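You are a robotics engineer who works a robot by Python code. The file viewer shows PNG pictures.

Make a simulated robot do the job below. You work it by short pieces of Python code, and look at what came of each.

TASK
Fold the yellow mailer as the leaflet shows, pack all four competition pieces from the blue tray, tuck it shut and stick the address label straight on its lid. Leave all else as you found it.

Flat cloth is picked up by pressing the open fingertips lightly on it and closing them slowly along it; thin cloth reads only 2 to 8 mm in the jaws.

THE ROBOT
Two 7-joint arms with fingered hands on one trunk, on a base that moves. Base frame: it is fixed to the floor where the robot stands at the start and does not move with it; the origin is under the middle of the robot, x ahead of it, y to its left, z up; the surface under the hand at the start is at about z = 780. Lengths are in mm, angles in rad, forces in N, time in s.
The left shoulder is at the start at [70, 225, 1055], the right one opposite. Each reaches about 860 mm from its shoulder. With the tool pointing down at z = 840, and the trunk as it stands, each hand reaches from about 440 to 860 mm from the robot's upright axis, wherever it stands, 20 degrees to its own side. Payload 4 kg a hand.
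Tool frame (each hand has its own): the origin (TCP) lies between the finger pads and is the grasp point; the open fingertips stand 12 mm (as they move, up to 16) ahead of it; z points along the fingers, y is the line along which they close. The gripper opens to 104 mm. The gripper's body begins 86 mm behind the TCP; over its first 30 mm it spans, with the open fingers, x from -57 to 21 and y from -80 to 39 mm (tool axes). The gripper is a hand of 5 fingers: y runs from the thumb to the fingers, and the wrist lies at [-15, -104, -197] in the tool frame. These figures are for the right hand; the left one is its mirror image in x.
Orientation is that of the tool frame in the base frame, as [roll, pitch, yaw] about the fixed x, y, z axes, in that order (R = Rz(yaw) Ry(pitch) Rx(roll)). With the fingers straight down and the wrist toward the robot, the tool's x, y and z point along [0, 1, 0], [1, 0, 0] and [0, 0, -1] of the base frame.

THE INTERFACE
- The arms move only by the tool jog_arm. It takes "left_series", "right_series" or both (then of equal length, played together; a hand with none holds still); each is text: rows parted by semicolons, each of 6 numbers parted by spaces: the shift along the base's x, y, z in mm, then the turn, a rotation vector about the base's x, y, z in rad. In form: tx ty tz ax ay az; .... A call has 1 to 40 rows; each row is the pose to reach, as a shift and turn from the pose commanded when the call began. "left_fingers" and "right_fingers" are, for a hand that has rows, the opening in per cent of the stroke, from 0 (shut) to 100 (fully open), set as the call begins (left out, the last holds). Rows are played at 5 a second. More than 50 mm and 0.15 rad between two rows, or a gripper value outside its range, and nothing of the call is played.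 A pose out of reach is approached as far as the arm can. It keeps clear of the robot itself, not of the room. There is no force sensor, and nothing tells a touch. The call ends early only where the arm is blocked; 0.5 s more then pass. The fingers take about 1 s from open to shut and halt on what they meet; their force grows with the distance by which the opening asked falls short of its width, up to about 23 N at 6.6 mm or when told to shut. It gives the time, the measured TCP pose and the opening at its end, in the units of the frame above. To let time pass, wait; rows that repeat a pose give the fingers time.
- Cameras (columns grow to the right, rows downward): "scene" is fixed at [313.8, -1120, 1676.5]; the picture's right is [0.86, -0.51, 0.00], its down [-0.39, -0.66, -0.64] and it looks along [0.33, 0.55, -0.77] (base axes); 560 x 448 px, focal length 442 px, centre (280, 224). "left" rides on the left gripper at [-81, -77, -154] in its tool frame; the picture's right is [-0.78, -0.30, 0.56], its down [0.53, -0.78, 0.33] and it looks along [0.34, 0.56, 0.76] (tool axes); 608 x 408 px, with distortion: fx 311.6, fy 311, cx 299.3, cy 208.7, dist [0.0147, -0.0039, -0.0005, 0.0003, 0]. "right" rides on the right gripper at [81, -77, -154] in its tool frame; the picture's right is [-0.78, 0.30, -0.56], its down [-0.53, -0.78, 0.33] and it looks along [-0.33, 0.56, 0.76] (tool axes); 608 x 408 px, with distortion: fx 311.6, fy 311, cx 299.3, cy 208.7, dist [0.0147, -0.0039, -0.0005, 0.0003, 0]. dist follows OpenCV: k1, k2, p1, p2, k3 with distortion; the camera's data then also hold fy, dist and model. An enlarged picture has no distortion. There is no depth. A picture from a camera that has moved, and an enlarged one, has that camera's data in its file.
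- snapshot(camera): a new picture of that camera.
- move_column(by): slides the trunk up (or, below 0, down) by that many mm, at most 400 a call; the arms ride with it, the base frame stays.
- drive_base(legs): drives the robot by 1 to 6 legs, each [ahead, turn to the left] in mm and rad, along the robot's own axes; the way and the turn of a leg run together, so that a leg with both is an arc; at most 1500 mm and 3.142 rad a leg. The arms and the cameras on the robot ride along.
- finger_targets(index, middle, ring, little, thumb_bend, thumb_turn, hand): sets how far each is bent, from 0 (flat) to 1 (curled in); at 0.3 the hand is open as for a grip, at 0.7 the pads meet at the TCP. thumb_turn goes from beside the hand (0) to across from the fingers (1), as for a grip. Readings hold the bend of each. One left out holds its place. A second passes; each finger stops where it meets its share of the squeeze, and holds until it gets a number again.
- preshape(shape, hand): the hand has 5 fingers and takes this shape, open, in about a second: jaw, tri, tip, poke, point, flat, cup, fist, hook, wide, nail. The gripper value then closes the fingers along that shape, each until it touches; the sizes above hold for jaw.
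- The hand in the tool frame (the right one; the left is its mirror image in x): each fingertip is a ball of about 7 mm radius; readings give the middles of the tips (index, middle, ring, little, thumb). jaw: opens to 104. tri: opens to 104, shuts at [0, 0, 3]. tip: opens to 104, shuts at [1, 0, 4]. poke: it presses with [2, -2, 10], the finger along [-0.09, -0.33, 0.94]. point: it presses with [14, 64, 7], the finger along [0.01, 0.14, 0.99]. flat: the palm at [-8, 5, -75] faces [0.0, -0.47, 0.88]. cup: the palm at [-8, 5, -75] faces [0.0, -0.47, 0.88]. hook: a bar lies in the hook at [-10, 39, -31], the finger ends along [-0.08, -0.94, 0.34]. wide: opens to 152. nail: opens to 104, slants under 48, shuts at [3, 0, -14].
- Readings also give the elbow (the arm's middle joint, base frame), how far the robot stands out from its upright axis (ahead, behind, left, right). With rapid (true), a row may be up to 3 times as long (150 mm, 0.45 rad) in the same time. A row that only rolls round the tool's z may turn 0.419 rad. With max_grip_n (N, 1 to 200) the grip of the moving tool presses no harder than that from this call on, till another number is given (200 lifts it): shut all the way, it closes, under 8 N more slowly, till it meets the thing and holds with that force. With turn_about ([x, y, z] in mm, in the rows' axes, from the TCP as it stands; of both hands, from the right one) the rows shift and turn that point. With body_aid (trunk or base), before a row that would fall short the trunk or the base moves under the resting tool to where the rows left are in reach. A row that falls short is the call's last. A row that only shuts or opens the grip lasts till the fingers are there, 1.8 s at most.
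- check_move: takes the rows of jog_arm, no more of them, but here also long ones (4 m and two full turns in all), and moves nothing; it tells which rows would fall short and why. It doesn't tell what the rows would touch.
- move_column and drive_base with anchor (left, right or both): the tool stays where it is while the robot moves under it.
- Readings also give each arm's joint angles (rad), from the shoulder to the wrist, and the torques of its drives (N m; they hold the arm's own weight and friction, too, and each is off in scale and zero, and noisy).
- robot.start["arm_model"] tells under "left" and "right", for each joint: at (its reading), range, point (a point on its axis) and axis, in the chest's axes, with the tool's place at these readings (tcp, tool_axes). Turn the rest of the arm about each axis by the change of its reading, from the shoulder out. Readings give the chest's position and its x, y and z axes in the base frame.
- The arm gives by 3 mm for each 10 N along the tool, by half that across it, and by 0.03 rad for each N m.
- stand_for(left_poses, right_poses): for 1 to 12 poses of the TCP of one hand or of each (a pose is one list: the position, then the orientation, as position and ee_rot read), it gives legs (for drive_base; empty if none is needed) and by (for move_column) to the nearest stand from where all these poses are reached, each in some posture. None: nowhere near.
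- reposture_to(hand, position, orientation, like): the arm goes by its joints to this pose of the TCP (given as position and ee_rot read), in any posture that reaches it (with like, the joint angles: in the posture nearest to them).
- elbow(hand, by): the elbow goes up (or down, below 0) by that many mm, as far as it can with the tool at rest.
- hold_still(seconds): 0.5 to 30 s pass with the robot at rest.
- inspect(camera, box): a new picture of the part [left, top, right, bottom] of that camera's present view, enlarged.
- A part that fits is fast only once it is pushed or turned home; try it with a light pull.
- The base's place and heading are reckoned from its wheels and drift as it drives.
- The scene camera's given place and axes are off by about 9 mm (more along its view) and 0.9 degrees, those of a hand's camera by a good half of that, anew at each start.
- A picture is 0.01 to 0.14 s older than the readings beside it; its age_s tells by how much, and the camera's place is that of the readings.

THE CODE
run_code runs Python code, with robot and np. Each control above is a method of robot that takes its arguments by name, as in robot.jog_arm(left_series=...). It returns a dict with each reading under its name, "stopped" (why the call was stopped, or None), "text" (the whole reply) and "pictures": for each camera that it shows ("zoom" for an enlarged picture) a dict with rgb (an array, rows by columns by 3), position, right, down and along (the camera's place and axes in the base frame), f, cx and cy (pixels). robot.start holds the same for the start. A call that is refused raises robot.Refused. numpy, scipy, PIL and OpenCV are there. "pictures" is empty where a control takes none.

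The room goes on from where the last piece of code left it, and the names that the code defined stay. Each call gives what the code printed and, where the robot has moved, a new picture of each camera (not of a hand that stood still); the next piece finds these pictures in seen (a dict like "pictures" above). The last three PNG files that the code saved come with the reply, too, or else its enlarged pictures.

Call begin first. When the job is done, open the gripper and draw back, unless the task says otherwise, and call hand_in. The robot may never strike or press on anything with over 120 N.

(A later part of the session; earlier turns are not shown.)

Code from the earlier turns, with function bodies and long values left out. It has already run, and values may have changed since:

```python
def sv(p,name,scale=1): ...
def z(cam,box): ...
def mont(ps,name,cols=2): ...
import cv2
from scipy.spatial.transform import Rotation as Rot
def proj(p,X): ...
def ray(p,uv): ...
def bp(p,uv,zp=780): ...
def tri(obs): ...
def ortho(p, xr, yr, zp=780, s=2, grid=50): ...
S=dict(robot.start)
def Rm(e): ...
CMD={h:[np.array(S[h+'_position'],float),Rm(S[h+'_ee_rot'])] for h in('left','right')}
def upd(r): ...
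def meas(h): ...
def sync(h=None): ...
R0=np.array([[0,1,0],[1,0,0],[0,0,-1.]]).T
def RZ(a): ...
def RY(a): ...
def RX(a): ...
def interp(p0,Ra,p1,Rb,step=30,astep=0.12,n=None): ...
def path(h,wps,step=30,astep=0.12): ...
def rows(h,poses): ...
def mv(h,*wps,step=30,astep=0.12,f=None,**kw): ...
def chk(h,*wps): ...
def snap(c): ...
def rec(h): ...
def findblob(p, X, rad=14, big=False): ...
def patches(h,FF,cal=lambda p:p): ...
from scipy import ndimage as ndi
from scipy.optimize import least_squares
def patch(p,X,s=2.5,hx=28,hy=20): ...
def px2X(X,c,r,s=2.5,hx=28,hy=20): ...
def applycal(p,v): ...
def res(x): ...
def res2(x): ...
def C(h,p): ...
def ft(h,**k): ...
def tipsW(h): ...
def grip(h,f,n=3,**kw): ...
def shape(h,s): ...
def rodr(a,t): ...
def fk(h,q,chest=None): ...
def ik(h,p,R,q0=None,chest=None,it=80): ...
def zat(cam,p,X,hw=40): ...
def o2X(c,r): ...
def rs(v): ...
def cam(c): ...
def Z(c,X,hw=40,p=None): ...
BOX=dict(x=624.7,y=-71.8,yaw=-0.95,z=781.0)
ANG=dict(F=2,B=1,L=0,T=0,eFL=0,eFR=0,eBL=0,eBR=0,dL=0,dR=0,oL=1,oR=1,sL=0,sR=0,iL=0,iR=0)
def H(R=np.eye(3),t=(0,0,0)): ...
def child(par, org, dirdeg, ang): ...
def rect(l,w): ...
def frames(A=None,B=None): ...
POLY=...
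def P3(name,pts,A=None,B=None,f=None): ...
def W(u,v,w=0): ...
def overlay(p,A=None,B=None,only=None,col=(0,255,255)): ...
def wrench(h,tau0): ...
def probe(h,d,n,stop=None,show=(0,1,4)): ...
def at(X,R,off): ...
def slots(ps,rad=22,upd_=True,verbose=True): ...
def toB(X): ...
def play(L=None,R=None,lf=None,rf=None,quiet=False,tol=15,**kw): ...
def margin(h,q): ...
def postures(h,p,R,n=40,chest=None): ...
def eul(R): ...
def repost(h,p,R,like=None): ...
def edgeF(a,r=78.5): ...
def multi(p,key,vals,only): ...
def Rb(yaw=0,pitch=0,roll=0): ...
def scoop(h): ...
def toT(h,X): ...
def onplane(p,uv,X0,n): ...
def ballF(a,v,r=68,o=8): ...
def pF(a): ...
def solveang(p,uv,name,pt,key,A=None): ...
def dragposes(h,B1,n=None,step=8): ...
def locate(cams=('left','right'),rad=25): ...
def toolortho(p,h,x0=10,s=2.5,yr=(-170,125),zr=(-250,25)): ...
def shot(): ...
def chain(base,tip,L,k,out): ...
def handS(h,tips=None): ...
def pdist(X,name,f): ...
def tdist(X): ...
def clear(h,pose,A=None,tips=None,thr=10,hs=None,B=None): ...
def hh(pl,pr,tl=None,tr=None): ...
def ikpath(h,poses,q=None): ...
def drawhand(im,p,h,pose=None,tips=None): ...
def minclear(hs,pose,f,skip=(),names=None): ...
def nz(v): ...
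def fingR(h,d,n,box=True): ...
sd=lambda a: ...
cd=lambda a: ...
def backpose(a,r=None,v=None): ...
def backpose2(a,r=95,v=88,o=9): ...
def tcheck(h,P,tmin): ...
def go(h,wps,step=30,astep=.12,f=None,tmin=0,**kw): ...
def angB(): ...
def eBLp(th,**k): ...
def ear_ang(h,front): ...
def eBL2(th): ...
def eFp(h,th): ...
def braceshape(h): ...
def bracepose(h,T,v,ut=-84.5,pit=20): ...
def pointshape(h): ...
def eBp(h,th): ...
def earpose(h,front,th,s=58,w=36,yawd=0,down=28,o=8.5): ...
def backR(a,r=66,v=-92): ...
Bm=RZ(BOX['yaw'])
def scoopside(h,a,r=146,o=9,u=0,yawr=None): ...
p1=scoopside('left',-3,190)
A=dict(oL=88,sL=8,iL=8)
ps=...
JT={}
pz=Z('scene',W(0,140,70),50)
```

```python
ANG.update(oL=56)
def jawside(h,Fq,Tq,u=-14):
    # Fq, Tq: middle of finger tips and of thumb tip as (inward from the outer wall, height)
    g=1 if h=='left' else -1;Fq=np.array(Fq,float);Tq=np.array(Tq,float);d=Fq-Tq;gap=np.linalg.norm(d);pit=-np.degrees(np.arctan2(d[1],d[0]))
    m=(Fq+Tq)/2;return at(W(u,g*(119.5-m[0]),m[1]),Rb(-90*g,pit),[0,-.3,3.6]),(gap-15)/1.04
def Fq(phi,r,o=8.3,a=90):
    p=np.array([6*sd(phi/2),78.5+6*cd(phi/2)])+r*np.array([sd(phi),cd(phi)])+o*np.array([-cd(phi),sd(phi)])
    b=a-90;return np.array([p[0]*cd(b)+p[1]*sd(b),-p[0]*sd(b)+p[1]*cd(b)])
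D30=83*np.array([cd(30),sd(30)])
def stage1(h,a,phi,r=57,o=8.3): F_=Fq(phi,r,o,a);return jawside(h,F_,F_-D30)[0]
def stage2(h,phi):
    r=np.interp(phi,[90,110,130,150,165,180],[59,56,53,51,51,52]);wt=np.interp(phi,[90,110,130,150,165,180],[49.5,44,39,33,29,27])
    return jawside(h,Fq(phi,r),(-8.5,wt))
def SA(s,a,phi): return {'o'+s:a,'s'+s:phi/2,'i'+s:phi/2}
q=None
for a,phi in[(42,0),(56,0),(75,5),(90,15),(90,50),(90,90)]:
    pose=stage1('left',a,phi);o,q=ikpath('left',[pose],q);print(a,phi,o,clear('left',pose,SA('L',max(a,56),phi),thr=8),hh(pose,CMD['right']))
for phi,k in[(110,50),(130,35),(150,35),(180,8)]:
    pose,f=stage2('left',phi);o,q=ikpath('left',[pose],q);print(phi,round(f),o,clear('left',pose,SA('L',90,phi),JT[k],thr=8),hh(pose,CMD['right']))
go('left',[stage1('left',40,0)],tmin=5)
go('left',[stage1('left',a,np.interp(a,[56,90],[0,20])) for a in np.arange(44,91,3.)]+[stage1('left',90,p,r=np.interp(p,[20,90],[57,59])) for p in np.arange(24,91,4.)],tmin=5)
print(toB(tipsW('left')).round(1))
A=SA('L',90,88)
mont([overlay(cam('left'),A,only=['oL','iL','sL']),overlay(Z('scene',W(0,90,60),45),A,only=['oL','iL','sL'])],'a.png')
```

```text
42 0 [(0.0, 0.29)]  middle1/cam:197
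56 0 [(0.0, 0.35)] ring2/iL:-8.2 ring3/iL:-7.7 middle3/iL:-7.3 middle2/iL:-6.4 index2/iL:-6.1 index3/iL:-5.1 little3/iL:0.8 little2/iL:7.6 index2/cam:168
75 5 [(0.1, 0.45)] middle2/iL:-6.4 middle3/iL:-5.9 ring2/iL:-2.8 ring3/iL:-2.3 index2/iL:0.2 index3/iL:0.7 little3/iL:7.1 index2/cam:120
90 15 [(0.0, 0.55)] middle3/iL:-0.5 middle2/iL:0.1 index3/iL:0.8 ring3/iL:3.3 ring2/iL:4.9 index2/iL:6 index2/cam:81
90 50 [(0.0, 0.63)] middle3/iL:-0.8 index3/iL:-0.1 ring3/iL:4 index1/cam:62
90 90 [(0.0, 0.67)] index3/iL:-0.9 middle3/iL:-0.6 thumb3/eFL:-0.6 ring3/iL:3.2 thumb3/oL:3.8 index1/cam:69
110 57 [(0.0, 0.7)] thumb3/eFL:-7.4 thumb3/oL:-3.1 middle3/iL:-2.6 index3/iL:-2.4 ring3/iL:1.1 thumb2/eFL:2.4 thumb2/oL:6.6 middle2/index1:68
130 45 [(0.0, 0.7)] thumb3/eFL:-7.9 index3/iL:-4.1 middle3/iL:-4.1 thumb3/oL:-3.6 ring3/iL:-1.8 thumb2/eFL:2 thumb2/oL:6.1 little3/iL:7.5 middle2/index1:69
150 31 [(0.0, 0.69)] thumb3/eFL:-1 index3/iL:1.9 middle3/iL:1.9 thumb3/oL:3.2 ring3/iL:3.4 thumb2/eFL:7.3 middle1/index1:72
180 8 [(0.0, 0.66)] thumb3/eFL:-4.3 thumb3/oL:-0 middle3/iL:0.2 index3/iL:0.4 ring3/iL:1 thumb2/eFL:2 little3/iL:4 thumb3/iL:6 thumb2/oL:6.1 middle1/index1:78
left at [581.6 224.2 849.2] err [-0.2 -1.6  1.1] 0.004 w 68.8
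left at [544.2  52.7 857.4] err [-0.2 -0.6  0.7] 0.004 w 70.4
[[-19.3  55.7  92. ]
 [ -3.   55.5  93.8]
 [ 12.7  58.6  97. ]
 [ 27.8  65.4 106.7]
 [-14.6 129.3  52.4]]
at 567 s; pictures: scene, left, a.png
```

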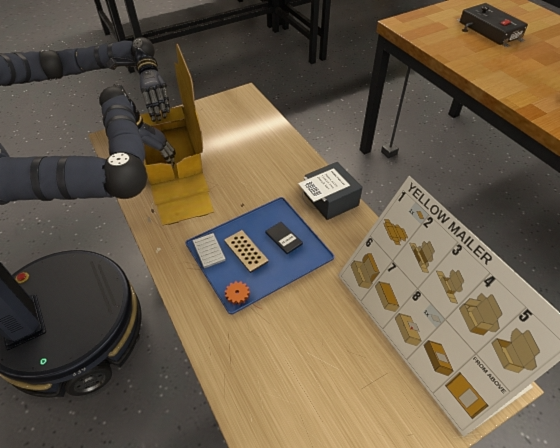

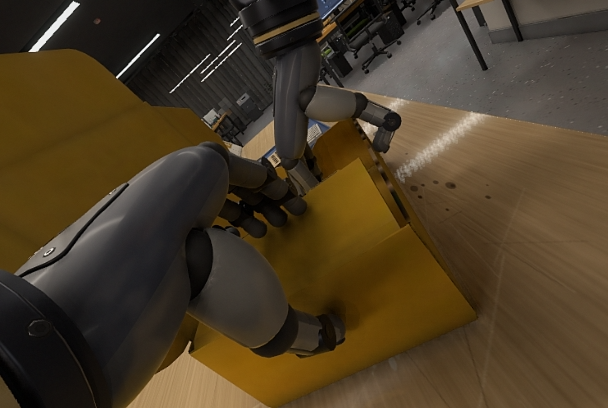

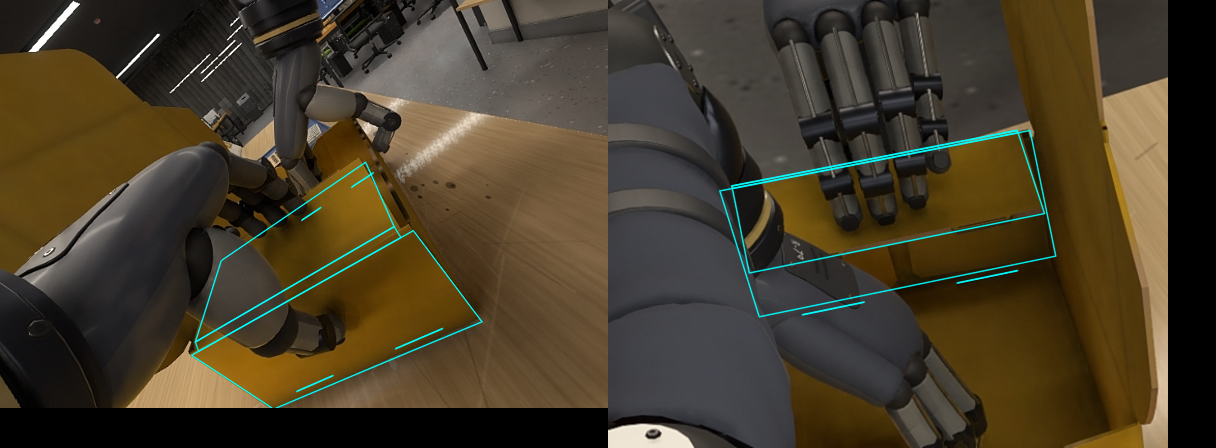

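```python
def roll(h,phis):
    for phi in phis:
        pose,f=stage2(h,phi);P=path(h,[pose],step=5,astep=.04)
        play(L=P,lf=f,quiet=True) if h=='left' else play(R=P,rf=f,quiet=True)
        t=toB(tipsW(h));print(phi,round(f),S[h+'_width'],t[0].round(1),t[4].round(1))
roll('left',range(98,155,8))
A=SA('L',90,152)
mont([overlay(cam('right'),A,only=['oL','iL','sL']),overlay(Z('scene',W(0,90,50),45),A,only=['oL','iL','sL'])],'a.png')
```

```text
98 62 54.5 [-19.8  64.3  81.1] [-14.1 125.1  51.6]
106 59 59.4 [-19.7  58.8  75.7] [-14.8 127.5  47.4]
114 54 55.0 [-19.6  59.9  67.7] [-14.1 124.7  45.7]
122 50 50.4 [-19.2  63.6  63.2] [-14.5 126.3  46.5]
130 45 46.4 [-19.3  67.2  54.7] [-12.9 124.8  42.3]
138 40 43.6 [-22.1  71.   50.8] [-14.8 125.9  40.5]
146 34 36.7 [-20.3  78.8  44.5] [-14.  125.9  38.5]
154 28 29.2 [-19.6  90.5  40.5] [-12.9 125.   38.6]
at 574 s; pictures: scene, left, a.png
```

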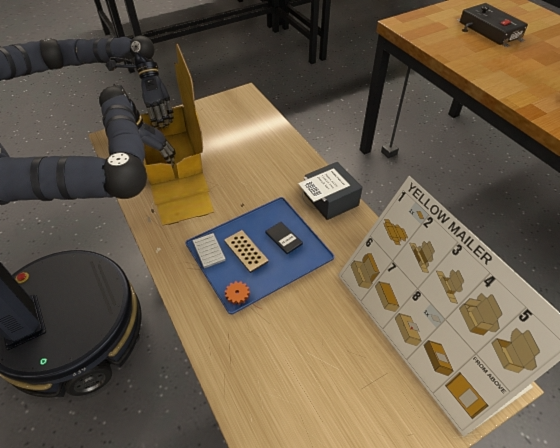

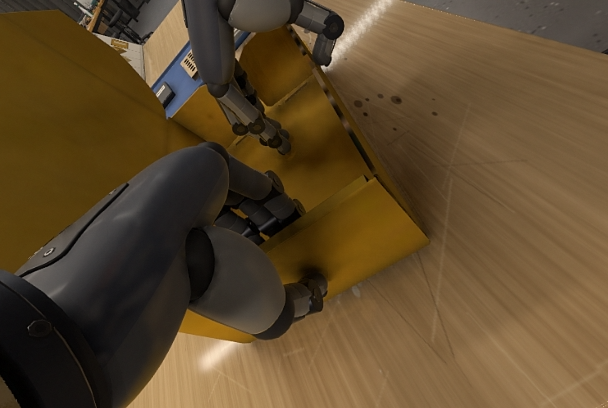

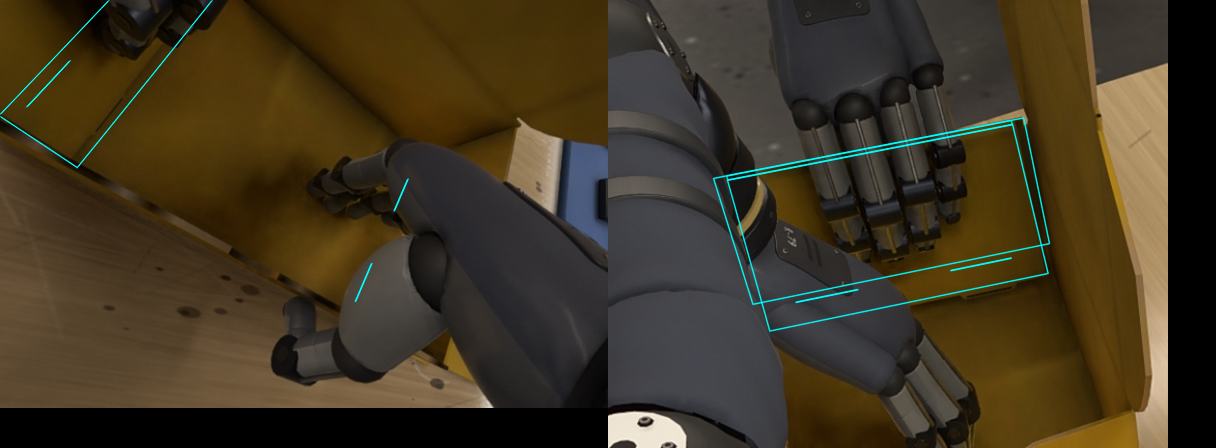

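```python
roll('left',[160,166,171,176,180])
ps=[Z('right',W(-40,110,5),70)]
grip('left',0,n=5);t=toB(tipsW('left'));print(S['left_width'],t[0].round(1),t[4].round(1))
ps+=[Z('right',W(-40,110,5),70),Z('scene',W(40,110,10),22)]
def bright(p,g=.6): return (255*(np.asarray(p['rgb'] if isinstance(p,dict) else p)/255.)**g).astype(np.uint8)
mont([bright(p) for p in ps],'a.png',3)
```

```text
160 24 27.8 [-20.5  93.2  39. ] [-14.  126.8  37.5]
166 19 23.7 [-20.7  93.8  39.2] [-13.8 125.4  37.8]
171 15 23.4 [-20.7  93.6  38.4] [-13.9 125.3  38.1]
176 11 22.8 [-20.6  93.9  37.9] [-13.8 125.6  38.5]
180 8 22.3 [-20.6  93.9  37.4] [-13.8 125.5  39. ]
22.3 [-20.6  93.9  37.4] [-13.8 125.5  39. ]
at 578 s; pictures: scene, left, a.png
```

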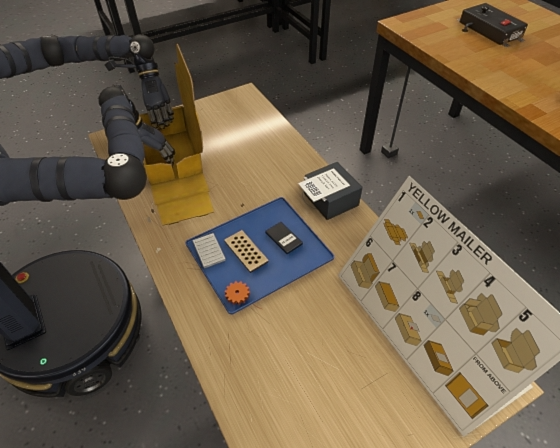

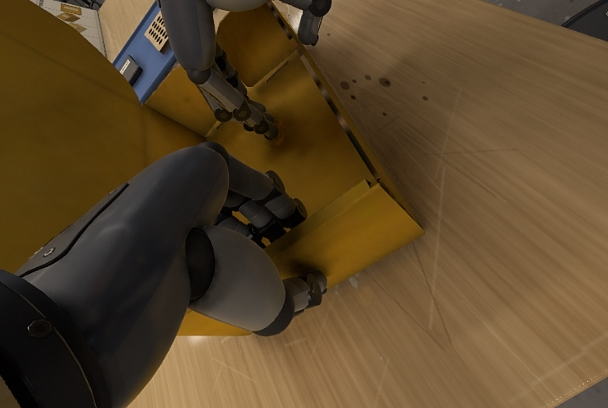

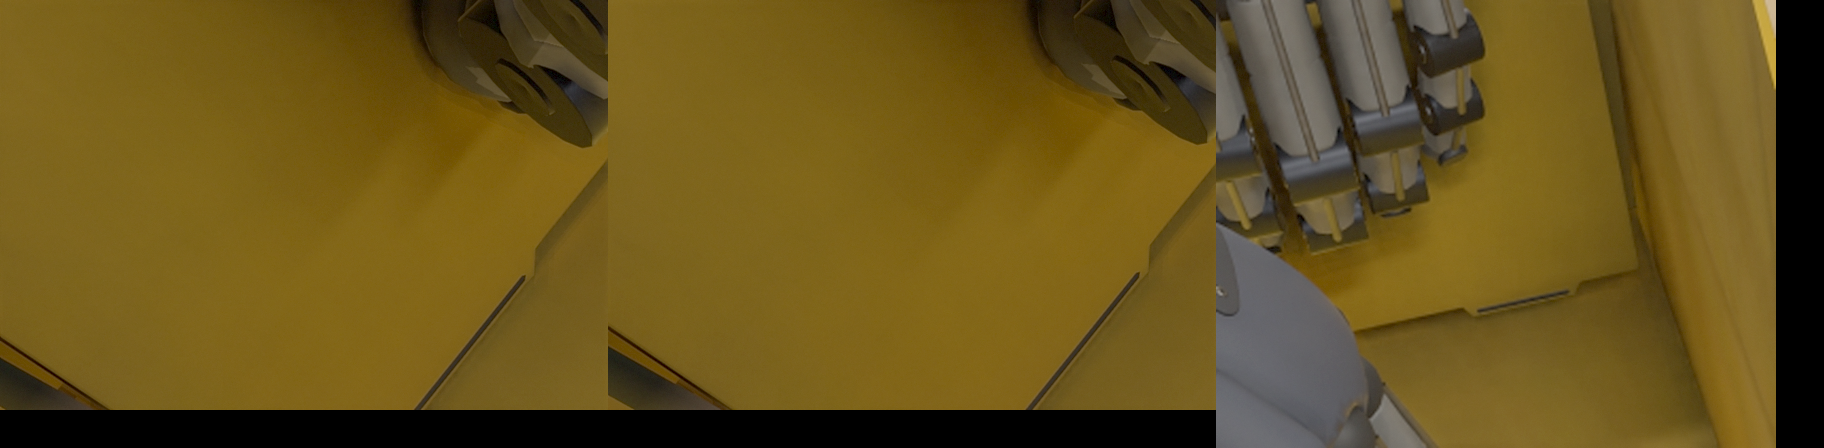

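```python
print(meas('left')[0]-CMD['left'][0],Rot.from_matrix(meas('left')[1]@CMD['left'][1].T).as_rotvec(),S['left_fingertips'])
ps=[Z('left',W(-70,117,75),60)]
for dz in(4,4,3):
    mv('left',CMD['left'][0]+[0,0,dz],step=2,quiet=True);t=toB(tipsW('left'));print(S['left_width'],t[0].round(1),t[4].round(1),(meas('left')[0]-CMD['left'][0]).round(1))
ps+=[Z('left',W(-70,117,75),60),Z('scene',W(40,110,10),22)]
mont([bright(p) for p in ps],'a.png',3)
```

```text
[-0.96682794 -4.08745047 10.5574427 ] [-0.01479895 -0.01010454  0.00114956] [[-6.6, 18.1, 3.2], [11.3, 17.9, 2.0], [27.2, 15.8, -0.8], [42.7, 16.5, -11.7], [0.3, -13.5, 2.0]]
22.1 [-19.7  95.9  37.9] [-12.9 127.5  39.4] [ 0.3 -2.4  7. ]
21.8 [-19.8  96.1  38.4] [-12.7 127.2  39.9] [ 0.3 -2.2  3.5]
21.5 [-19.3  93.6  38.6] [-12.3 124.7  40.2] [ 0.2 -4.7  0.8]
at 581 s; pictures: scene, a.png
```

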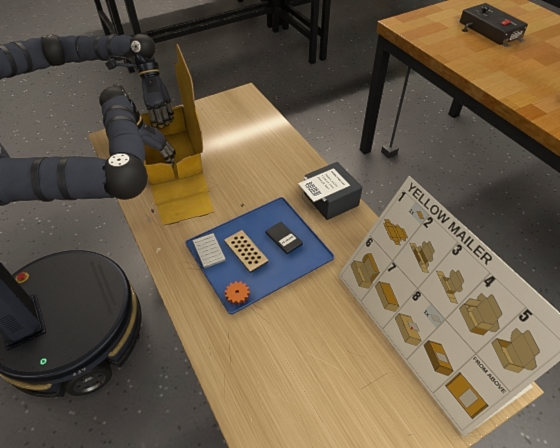

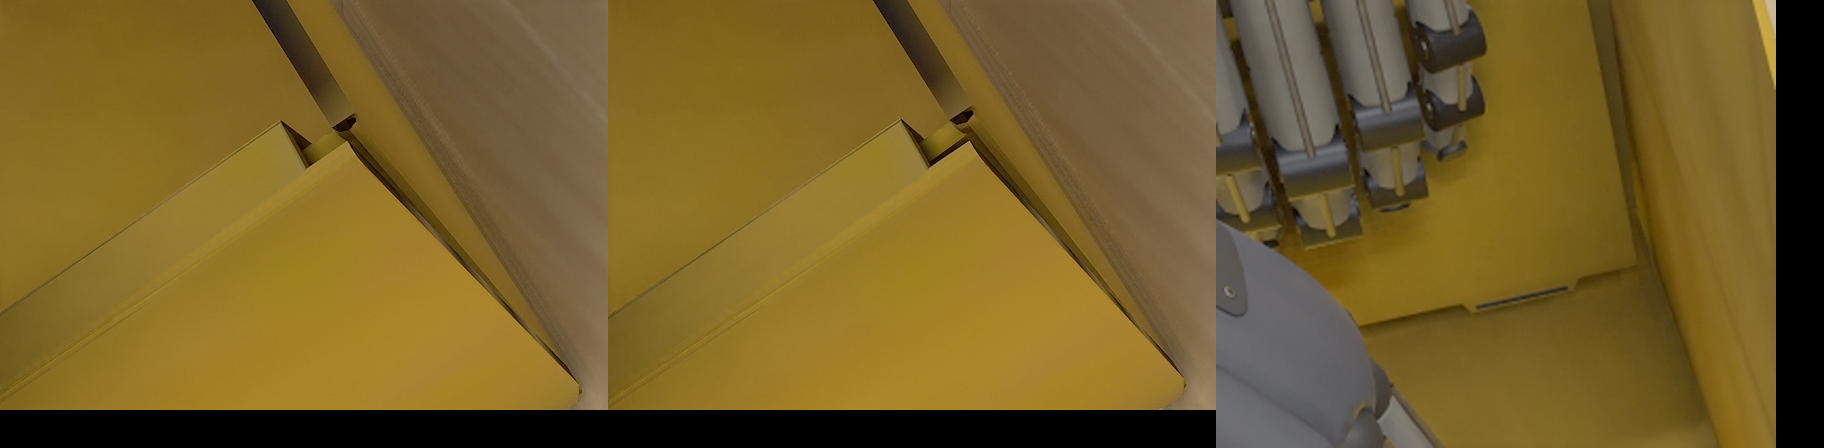

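```python
def st(h):
    t=toB(tipsW(h));print('w',S[h+'_width'],'idx',t[0].round(1),'th',t[4].round(1),'err',(meas(h)[0]-CMD[h][0]).round(1))
grip('left',27,n=3);st('left')
pose,f=jawside('left',(30,19),(-10,19))
mv('left',pose,step=3,quiet=True);st('left')
mv('left',CMD['left'][0]+[0,0,(19-toB(tipsW('left'))[0,2])*0],quiet=True)
grip('left',20,n=3);st('left')
ps=[Z('scene',W(40,110,10),22)]
grip('left',0,n=5,max_grip_n=200);st('left')
ps+=[Z('scene',W(40,110,10),22),Z('left',W(-70,117,75),60)]
mont([bright(p) for p in ps],'a.png',3)
```

```text
w 29.3 idx [-21.1  92.7  40.1] th [-14.6 131.2  41.8] err [-0.9 -0.4  2. ]
w 30.0 idx [-21.2  88.7  23.9] th [-14.2 128.9  25.4] err [0.5 1.1 4. ]
w 23.1 idx [-20.4  90.4  21.3] th [-13.9 125.6  23. ] err [-0.5  0.3  2. ]
w 19.8 idx [-19.4  95.1  20. ] th [-14.3 124.2  20.7] err [0.4 1.4 0.3]
at 588 s; pictures: scene, left, a.png
```

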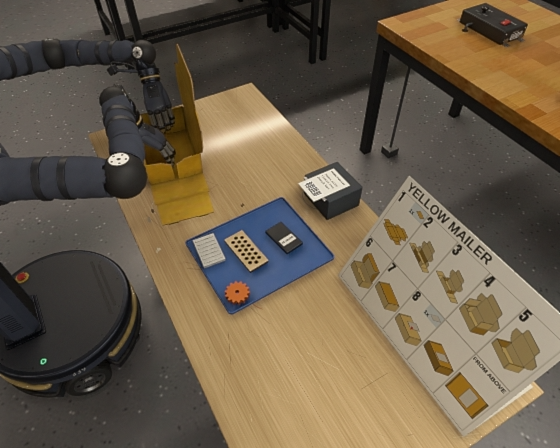

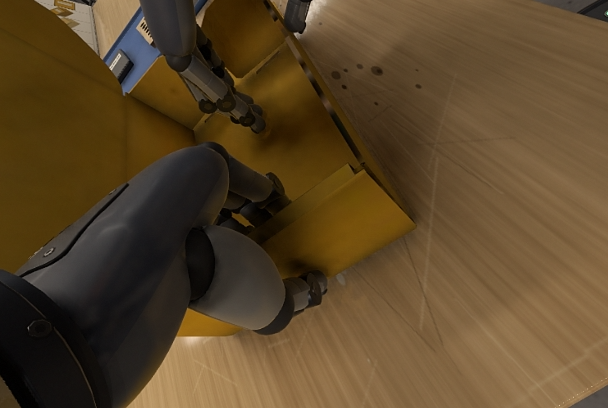

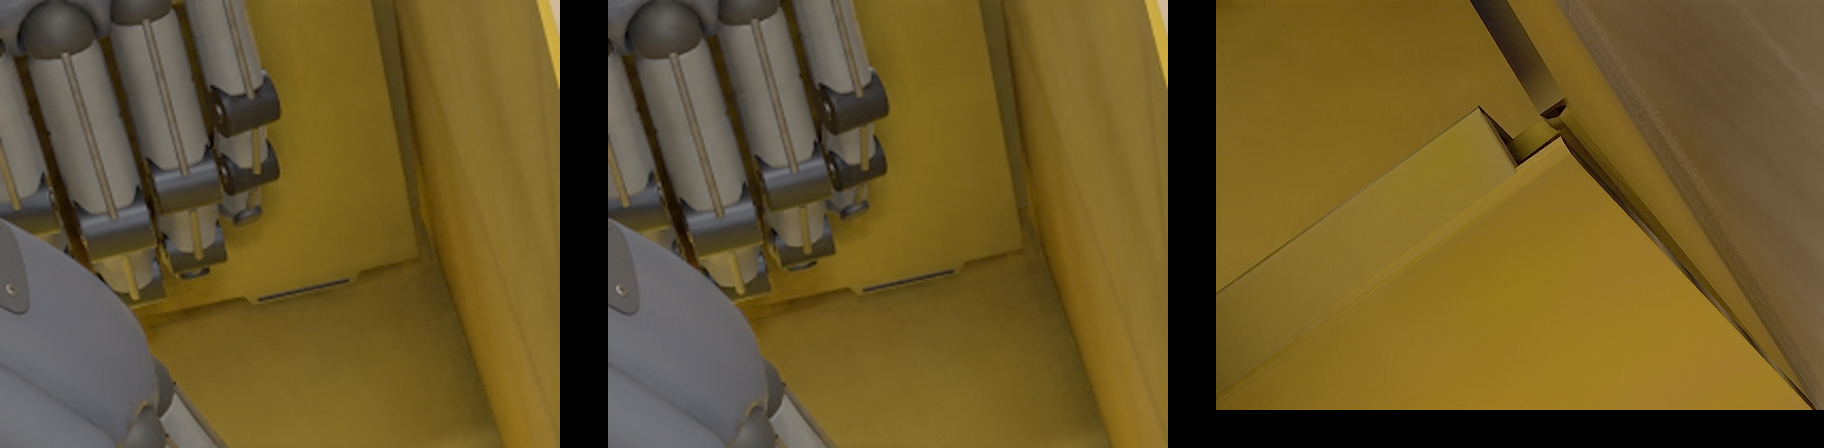

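```python
def tiltabout(h,ang,X=None):
    g=1 if h=='left' else -1;p,R=CMD[h];X=p+R@np.array(S[h+'_fingertips'][4]) if X is None else X
    Q=Rot.from_rotvec(-np.radians(ang)*g*(RZ(BOX['yaw'])@[1,0,0])).as_matrix();return (X+Q@(p-X),Q@R)
for a in(4,4,4):
    mv('left',tiltabout('left',a),astep=.035,quiet=True);st('left')
mont([bright(Z('scene',W(40,110,10),22)),bright(Z('left',W(-70,117,75),60))],'a.png',2)
```

```text
w 19.1 idx [-19.6  96.2  20.8] th [-13.7 124.4  20. ] err [ 0.5  2.4 -0.8]
w 18.4 idx [-20.1  97.7  21.7] th [-14.  123.1  20.2] err [ 0.5  2.5 -1.2]
w 18.1 idx [-20.1  97.8  22.7] th [-14.3 122.5  19.6] err [ 0.5  2.3 -2.1]
at 590 s; pictures: scene, left, a.png
```

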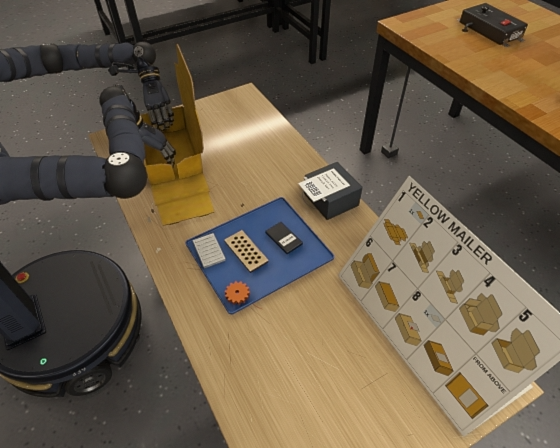

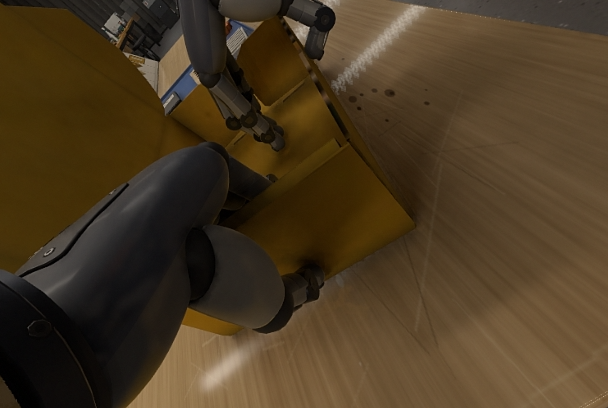

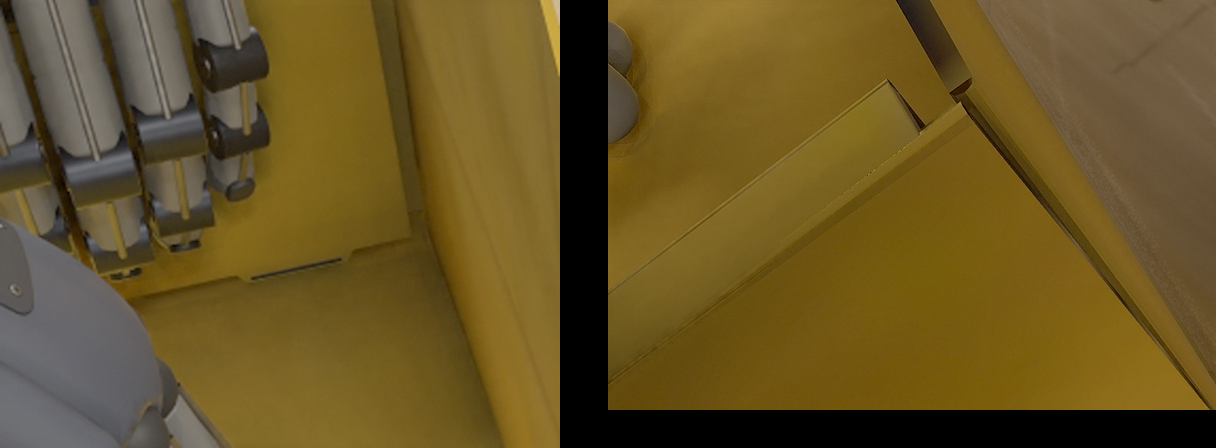

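```python
print(S['left_fingertips'],S['left_bend'])
mv('left',CMD['left'][0]+Bm@[0,5,0],step=2,quiet=True);st('left')
for a in(4,4):
    mv('left',tiltabout('left',a),astep=.035,quiet=True);st('left')
upd(robot.hold_still(seconds=1.5));st('left')
mont([bright(Z('scene',W(40,110,10),22)),bright(Z('right',W(-40,110,5),70))],'a.png',2)
```

```text
[[-6.1, 14.1, 3.3], [10.7, 15.6, 2.5], [26.6, 14.9, -1.2], [43.6, 16.6, -12.1], [-0.3, -10.7, 1.4]] [0.65, 0.64, 0.65, 0.64, 0.65, 1.0]
w 14.4 idx [-20.2 105.7  20.7] th [-13.9 122.3  19.2] err [ 0.   1.4 -3.2]
w 11.3 idx [-20.  106.2  21.8] th [-13.6 124.2  19.8] err [ 0.4  1.6 -3.1]
w 10.8 idx [-21.4 105.   24. ] th [-15.3 123.1  19.6] err [-1.6  0.3 -1.4]
w 10.7 idx [-20.5 104.9  25.2] th [-15.2 123.2  19.9] err [-1.5  0.4 -1.1]
at 595 s; pictures: scene, left, a.png
```

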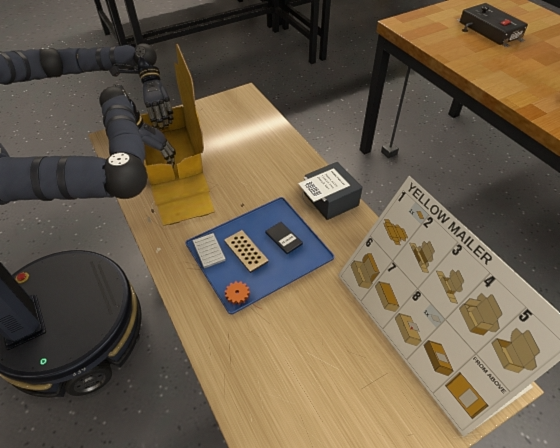

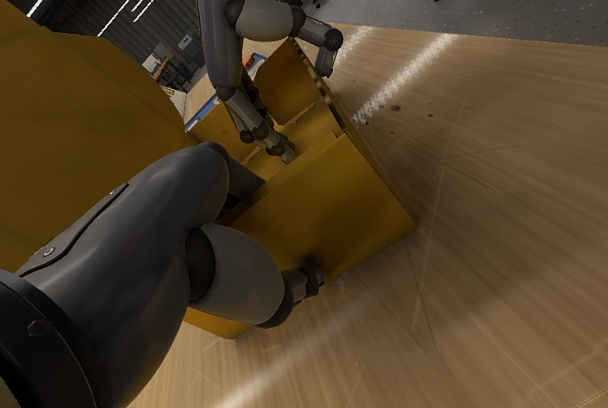

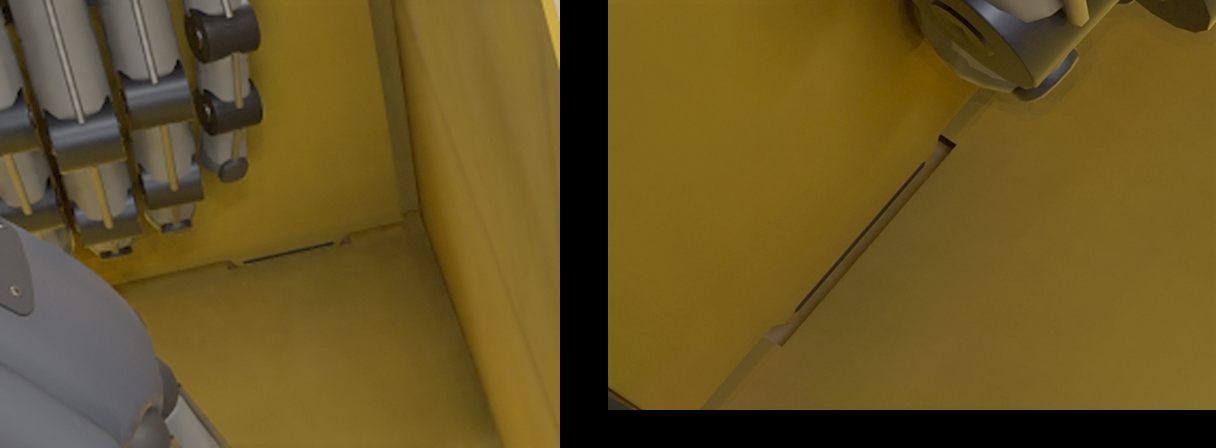

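```python
mv('left',tiltabout('left',-18),astep=.06,quiet=True);st('left')
mv('left',CMD['left'][0]+[0,0,-2],quiet=True);st('left')
grip('left',14,n=2);grip('left',25,n=2);grip('left',45,n=3);st('left')
upd(robot.hold_still(seconds=1))
mont([bright(Z('scene',W(40,110,10),22)),bright(Z('right',W(-40,110,5),70))],'a.png',2)
```

```text
w 7.9 idx [-19.6 104.8  21.9] th [-12.8 123.6  21.9] err [0.9 1.3 1.1]
w 7.9 idx [-19.7 104.7  21.7] th [-12.8 123.6  21.8] err [0.9 1.2 2.9]
w 44.6 idx [-20.8  82.6  19.9] th [-14.1 143.8  20.4] err [-0.8 -1.1  1.9]
at 603 s; pictures: scene, left, a.png
```

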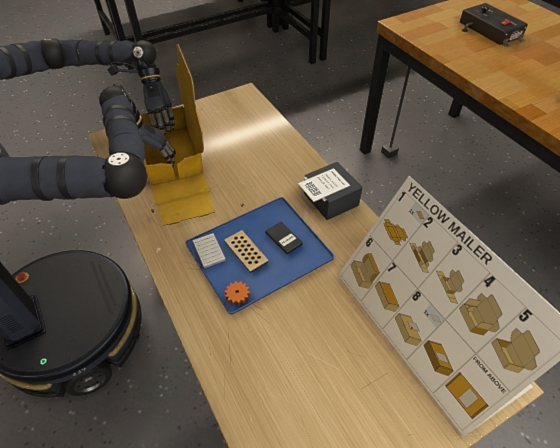

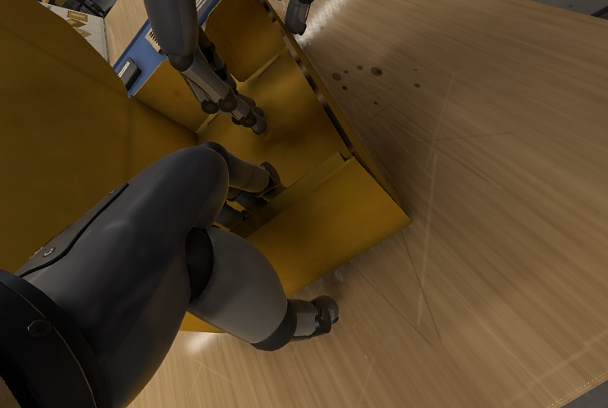

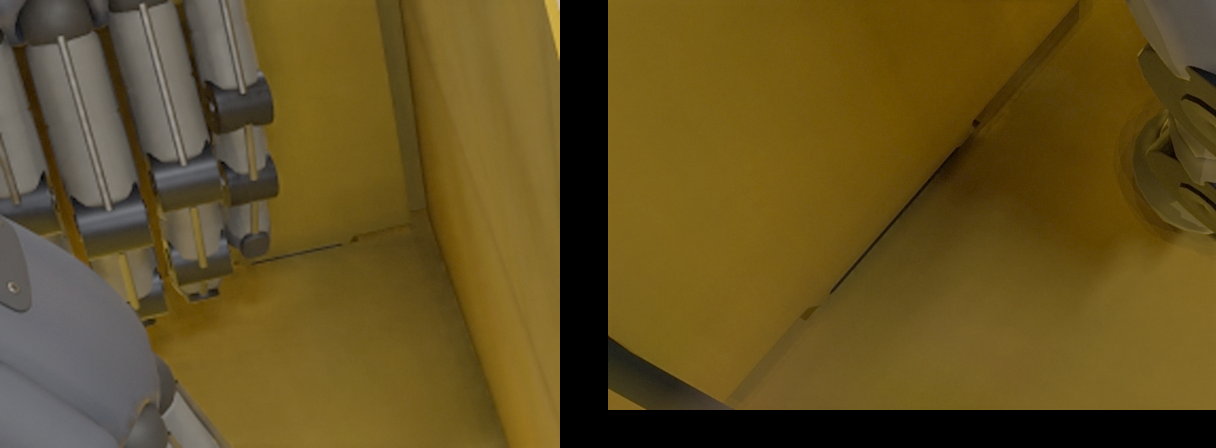

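```python
ANG.update(oL=90,sL=90,iL=90,eFL=90,eBL=90)
go('left',[CMD['left'][0]+[0,0,110],CMD['left'][0]+[-40,110,170]])
mv('right',CMD['right'][0]+[0,0,16],step=5);go('right',[CMD['right'][0]+Bm@[-8,0,120],([430,-250,990],RZ(40)@R0)],astep=.14)
def ymask(p):
    im=cv2.GaussianBlur(np.asarray(p['rgb']).astype(np.float32),(0,0),.7);return 1-im[...,2]/(im[...,:2].mean(2)+8)
def robotmask(p):
    H_,W_=p['rgb'].shape[:2];m=np.zeros((H_,W_),np.uint8)
    for h in('left','right'):
        N,X,r=handS(h);q,R=meas(h);X=X@R.T+q;pts=fk(h,S[h+'_joint angles'])[2]
        X=np.vstack([X,np.linspace(pts[5],pts[3],20),np.linspace(pts[3],pts[1],20)]);r=np.r_[r+5,np.full(40,62)]
        d=(X-p['position'])@p['along'];uv=proj({k:v for k,v in p.items() if k!='dist'},X)
        for a,b,c,n in zip(uv,r,d,list(N)+['arm']*40):
            if c>b+5 and np.abs(a).max()<5000 and not(n=='cam' and c<60): cv2.circle(m,(int(a[0]),int(a[1])),int(min(2000,p['f']*b/c*1.1)),1,-1)
    return m
def fitbox(ps,free=(),rad=(10,6,3,3),show=True,thr=.58,prior=6):
    keys_=['x','y','yaw']+list(free);get=lambda k:BOX[k] if k in BOX else ANG[k];v0=np.array([get(k) for k in keys_],float);v=v0.copy()
    def fr(v): d=dict(zip(keys_,v));return frames({k:d[k] for k in d if k in ANG},{k:d[k] for k in d if k in BOX})
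    Y=[ymask(p) for p in ps];RM=[robotmask(p) for p in ps];smp=[]
    for k,V in POLY.items():
        V=np.array(V,float)
        for a,b in zip(V,np.roll(V,-1,0)):
            L=np.linalg.norm(b-a)
            if L>8:
                for t in (np.arange(int(L/7))+.5)/int(L/7): smp.append((k,a+t*(b-a),(b-a)/L))
    names=np.array([s[0] for s in smp]);Lp=np.array([s[1] for s in smp]);Ld=np.array([s[2] for s in smp])
    def world(f,L):
        X=np.zeros((len(L),3))
        for k in POLY: m=names==k;X[m]=L[m]@f[k][:3,:2].T+f[k][:3,3]
        return X
    for R_ in rad:
        f=fr(v);X=world(f,Lp);X2=world(f,Lp+Ld);obs=[]
        for p,y,rm in zip(ps,Y,RM):
            H_,W_=y.shape;mm=np.zeros((H_,W_),np.uint8);pn={k:w for k,w in p.items() if k!='dist'}
            for k,V in POLY.items():
                Q=P3(k,V,f=f)
                if ((Q-p['position'])@p['along']).min()>15: cv2.fillPoly(mm,[np.round(proj(pn,Q)).astype(np.int32)],1)
            d=(X-p['position'])@p['along'];uv=proj(p,X);t=proj(p,X2)-uv;n=np.c_[t[:,1],-t[:,0]]/(np.linalg.norm(t,axis=1)[:,None]+1e-9);sc=p['f']/np.maximum(d,1)
            ii=[];tg=[];nn=[]
            for i in range(len(X)):
                r=R_*sc[i]+2
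                if d[i]<40 or not(r+4<uv[i,0]<W_-r-5 and r+4<uv[i,1]<H_-r-5): continue
                g=lambda M,s:M[int(uv[i,1]+s*n[i,1]+.5),int(uv[i,0]+s*n[i,0]+.5)]
                a,b=g(mm,4),g(mm,-4)
                if a==b or g(rm,0) or g(rm,r) or g(rm,-r): continue
                ni=n[i]*(1 if b else -1);s=np.arange(-r,r,.5);pr_=ndi.map_coordinates(y,[uv[i,1]+s*ni[1],uv[i,0]+s*ni[0]],order=1)
                if pr_[:2].mean()<thr or pr_[-2:].mean()>thr: continue
                j=np.nonzero(pr_>thr)[0][-1];ii.append(i);nn.append(ni/sc[i]);tg.append(uv[i]+ni*(s[j]+.25-.6*sc[i]))
            obs.append((p,np.array(ii,int),np.array(tg).reshape(-1,2),np.array(nn).reshape(-1,2)))
        def rs(v):
            X=world(fr(v),Lp);return np.concatenate([((proj(p,X[ii])-tg)*nn).sum(1) for p,ii,tg,nn in obs]+[(v-v0)/prior*.5])
        so=least_squares(rs,v,loss='soft_l1',f_scale=1.0);v=so.x
    print(dict(zip(keys_,v.round(1).tolist())),'n',[len(o[1]) for o in obs],'mad %.1f'%np.median(np.abs(so.fun)))
    for k,a in zip(keys_,v): (BOX if k in BOX else ANG)[k]=float(a)
    ims=[]
    for p,ii,tg,nn in obs:
        im=overlay(p)
        for a in tg: cv2.circle(im,(int(a[0]),int(a[1])),2,(255,0,0),-1)
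        ims.append(im)
    return ims
mont(fitbox([cam('left'),cam('right'),Z('scene',W(0,-30,70),95)],['F','B','L','T','dL','dR','oR']),'a.png',3)
```

```text
left at [507.4 180.  973.4] err [-1.2 -2.6  0.9] 0.004 w 44.5
right at [466.1 -72.5 819.8] err [ 0.7 -0.3 -0.3] 0.004 w 74.7
right at [ 429.4 -252.   990.3] err [-0.6 -2.   0.3] 0.008 w 74.7
{'x': 539.1, 'y': -42.0, 'yaw': -11.1, 'F': 89.0, 'B': 85.2, 'L': 1.0, 'T': 2.9, 'dL': 2.0, 'dR': 2.5, 'oR': 0.5} n [164, 176, 227] mad 1.0
at 610 s; pictures: scene, right, left, a.png
```

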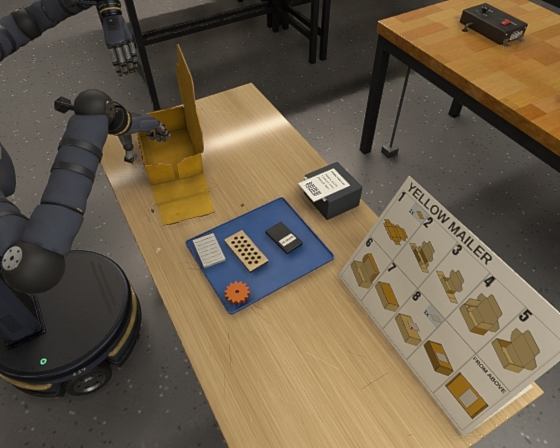

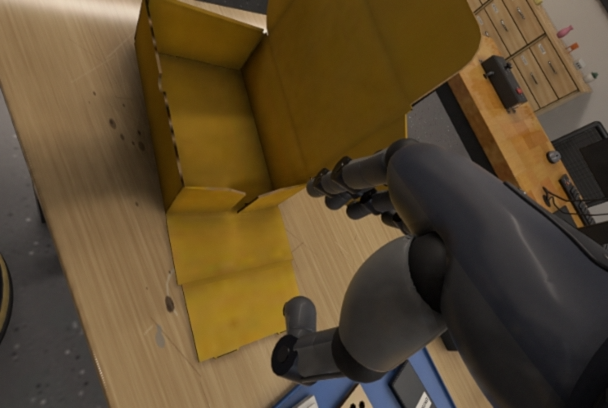

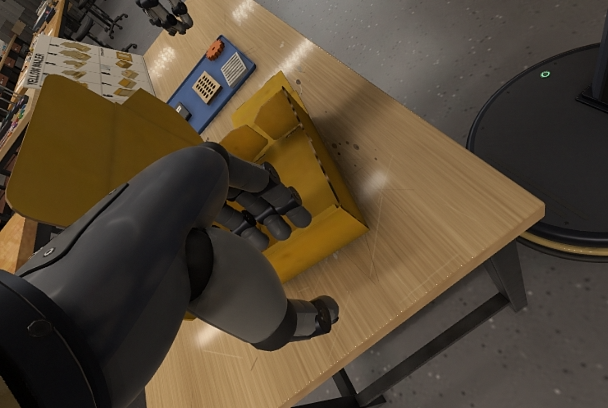

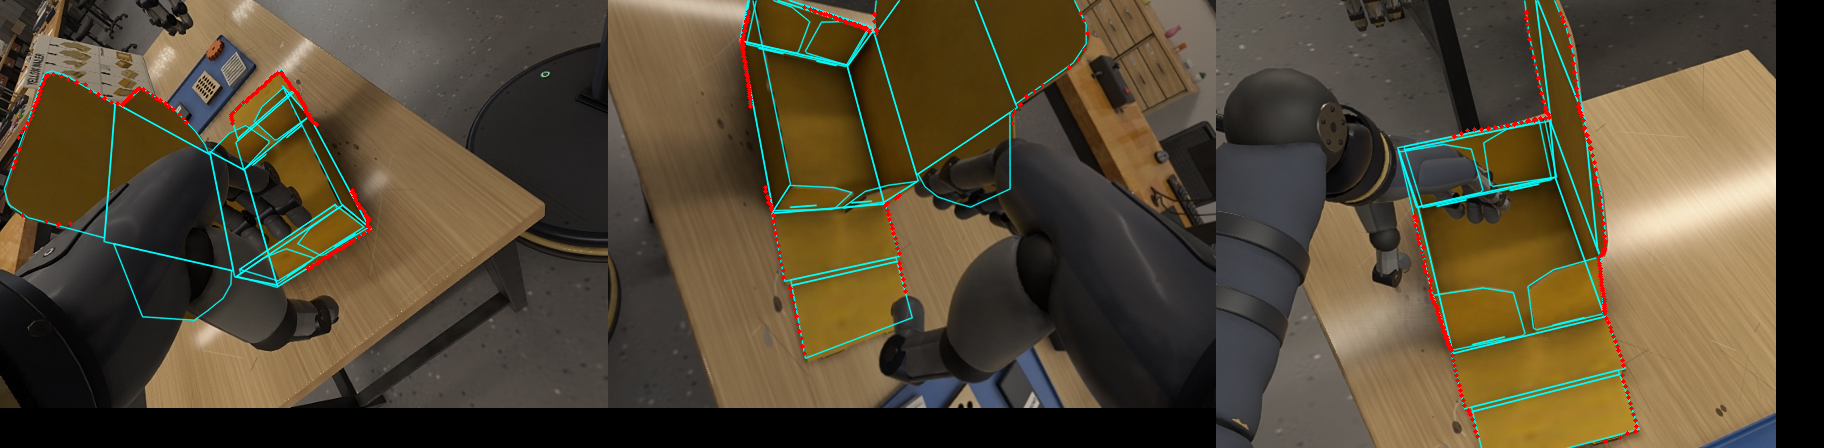

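```python
ft('right',index=0.03,middle=0.03,ring=0.03,little=0.1)
go('right',[([420,-400,960],Rb(80,-25))],astep=.14)
go('left',[([450,100,1000],Rb(-10)),(W(-77,-35,150),Rb())],f=45,astep=.14);go('left',[W(-77,-35,48)],step=15)
grip('left',0,n=6,max_grip_n=16)
B1=dict(x=545,y=0,yaw=-6)
play(L=dragposes('left',B1));BOX.update(B1)
ims=fitbox([cam('right'),Z('scene',W(0,-30,70),95)],['B'],rad=(20,10,6,3))
def tipback(pose,a):
    X=W(77,0,-1);Q=Rot.from_rotvec(np.radians(a)*(RZ(BOX['yaw'])@[0,1,0])).as_matrix();return (X+Q@(pose[0]-X),Q@pose[1])
pin0=tuple(CMD['left'])
go('left',[tipback(pin0,a) for a in np.arange(2,13,2.)])
mont([ims[1],Z('scene',W(0,-130,50),60)],'a.png')
```

```text
right at [ 419.3 -398.8  960.7] err [-0.7  1.2  0.7] 0.007 w 108.2
left at [456.  -61.6 932.6] err [-0.8 -0.1  1.6] 0.002 w 44.5
left at [457.6 -62.8 829.4] err [ 0.8 -1.3  0.4] 0.002 w 44.5
left at [464.9 -27.8 830.6] err [ 0.1 -1.   1.6] 0.006 w 0.3
{'x': 541.4, 'y': 2.6, 'yaw': -1.7, 'B': 83.7} n [232, 162] mad 1.1
left at [478.7 -28.  858.9] err [ 0.4 -0.8 -0.8] 0.005 w 0.3
at 625 s; pictures: scene, right, left, a.png
```

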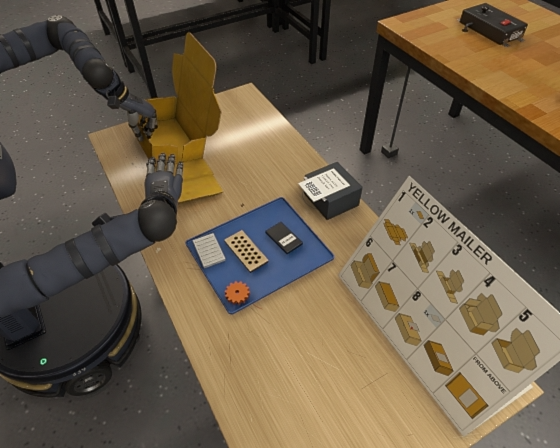

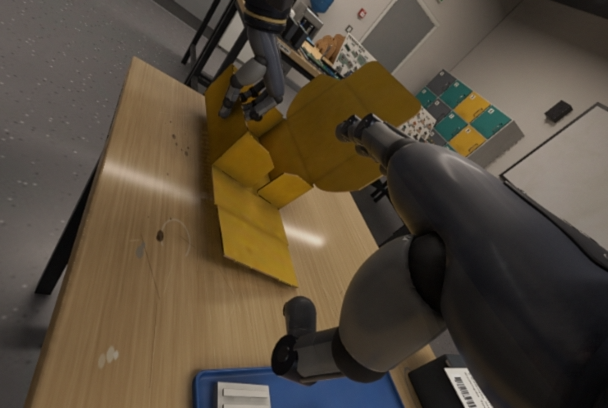

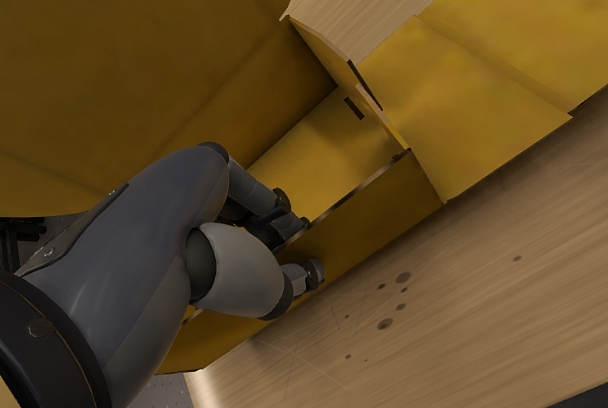

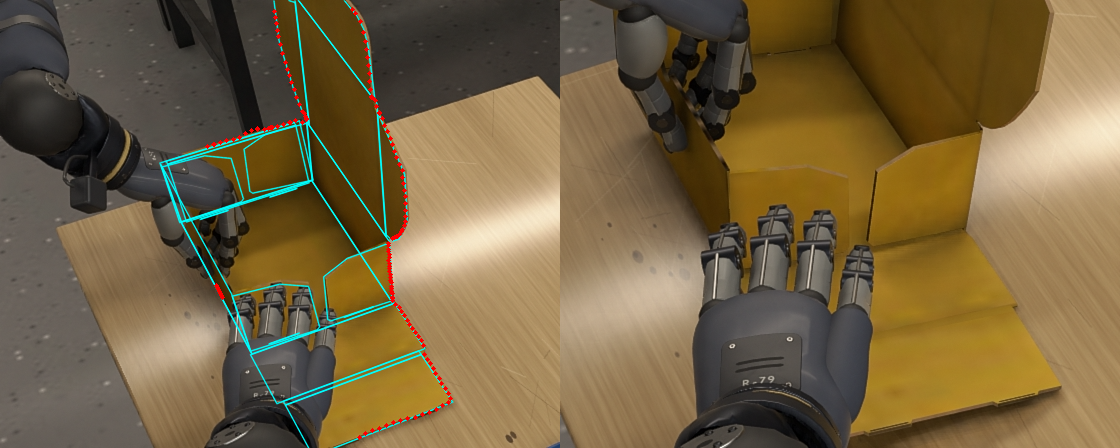

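```python
THR=np.array(S['right_fingertips'][4]);Bm=RZ(BOX['yaw'])
Rr=Rb(88,-25)
go('right',[at(W(-50,-312,60),Rr,THR),at(W(-50,-306,14),Rr,THR)],step=20,tmin=1)
ps=[Z('right',W(-50,-283,20),100)]
go('right',[at(W(-50,-267,13.5),Rr,THR)],step=8,tmin=1)
ps.append(Z('right',W(-50,-283,20),100))
mont(ps,'a.png')
```

```text
right at [ 485.1 -267.7  794.7] err [ 0.2 -0.5 -0. ] 0.005 w 108.2
right at [ 484.9 -227.8  794. ] err [-1.1  0.4 -0.2] 0.006 w 108.2
at 630 s; pictures: scene, right, a.png
```

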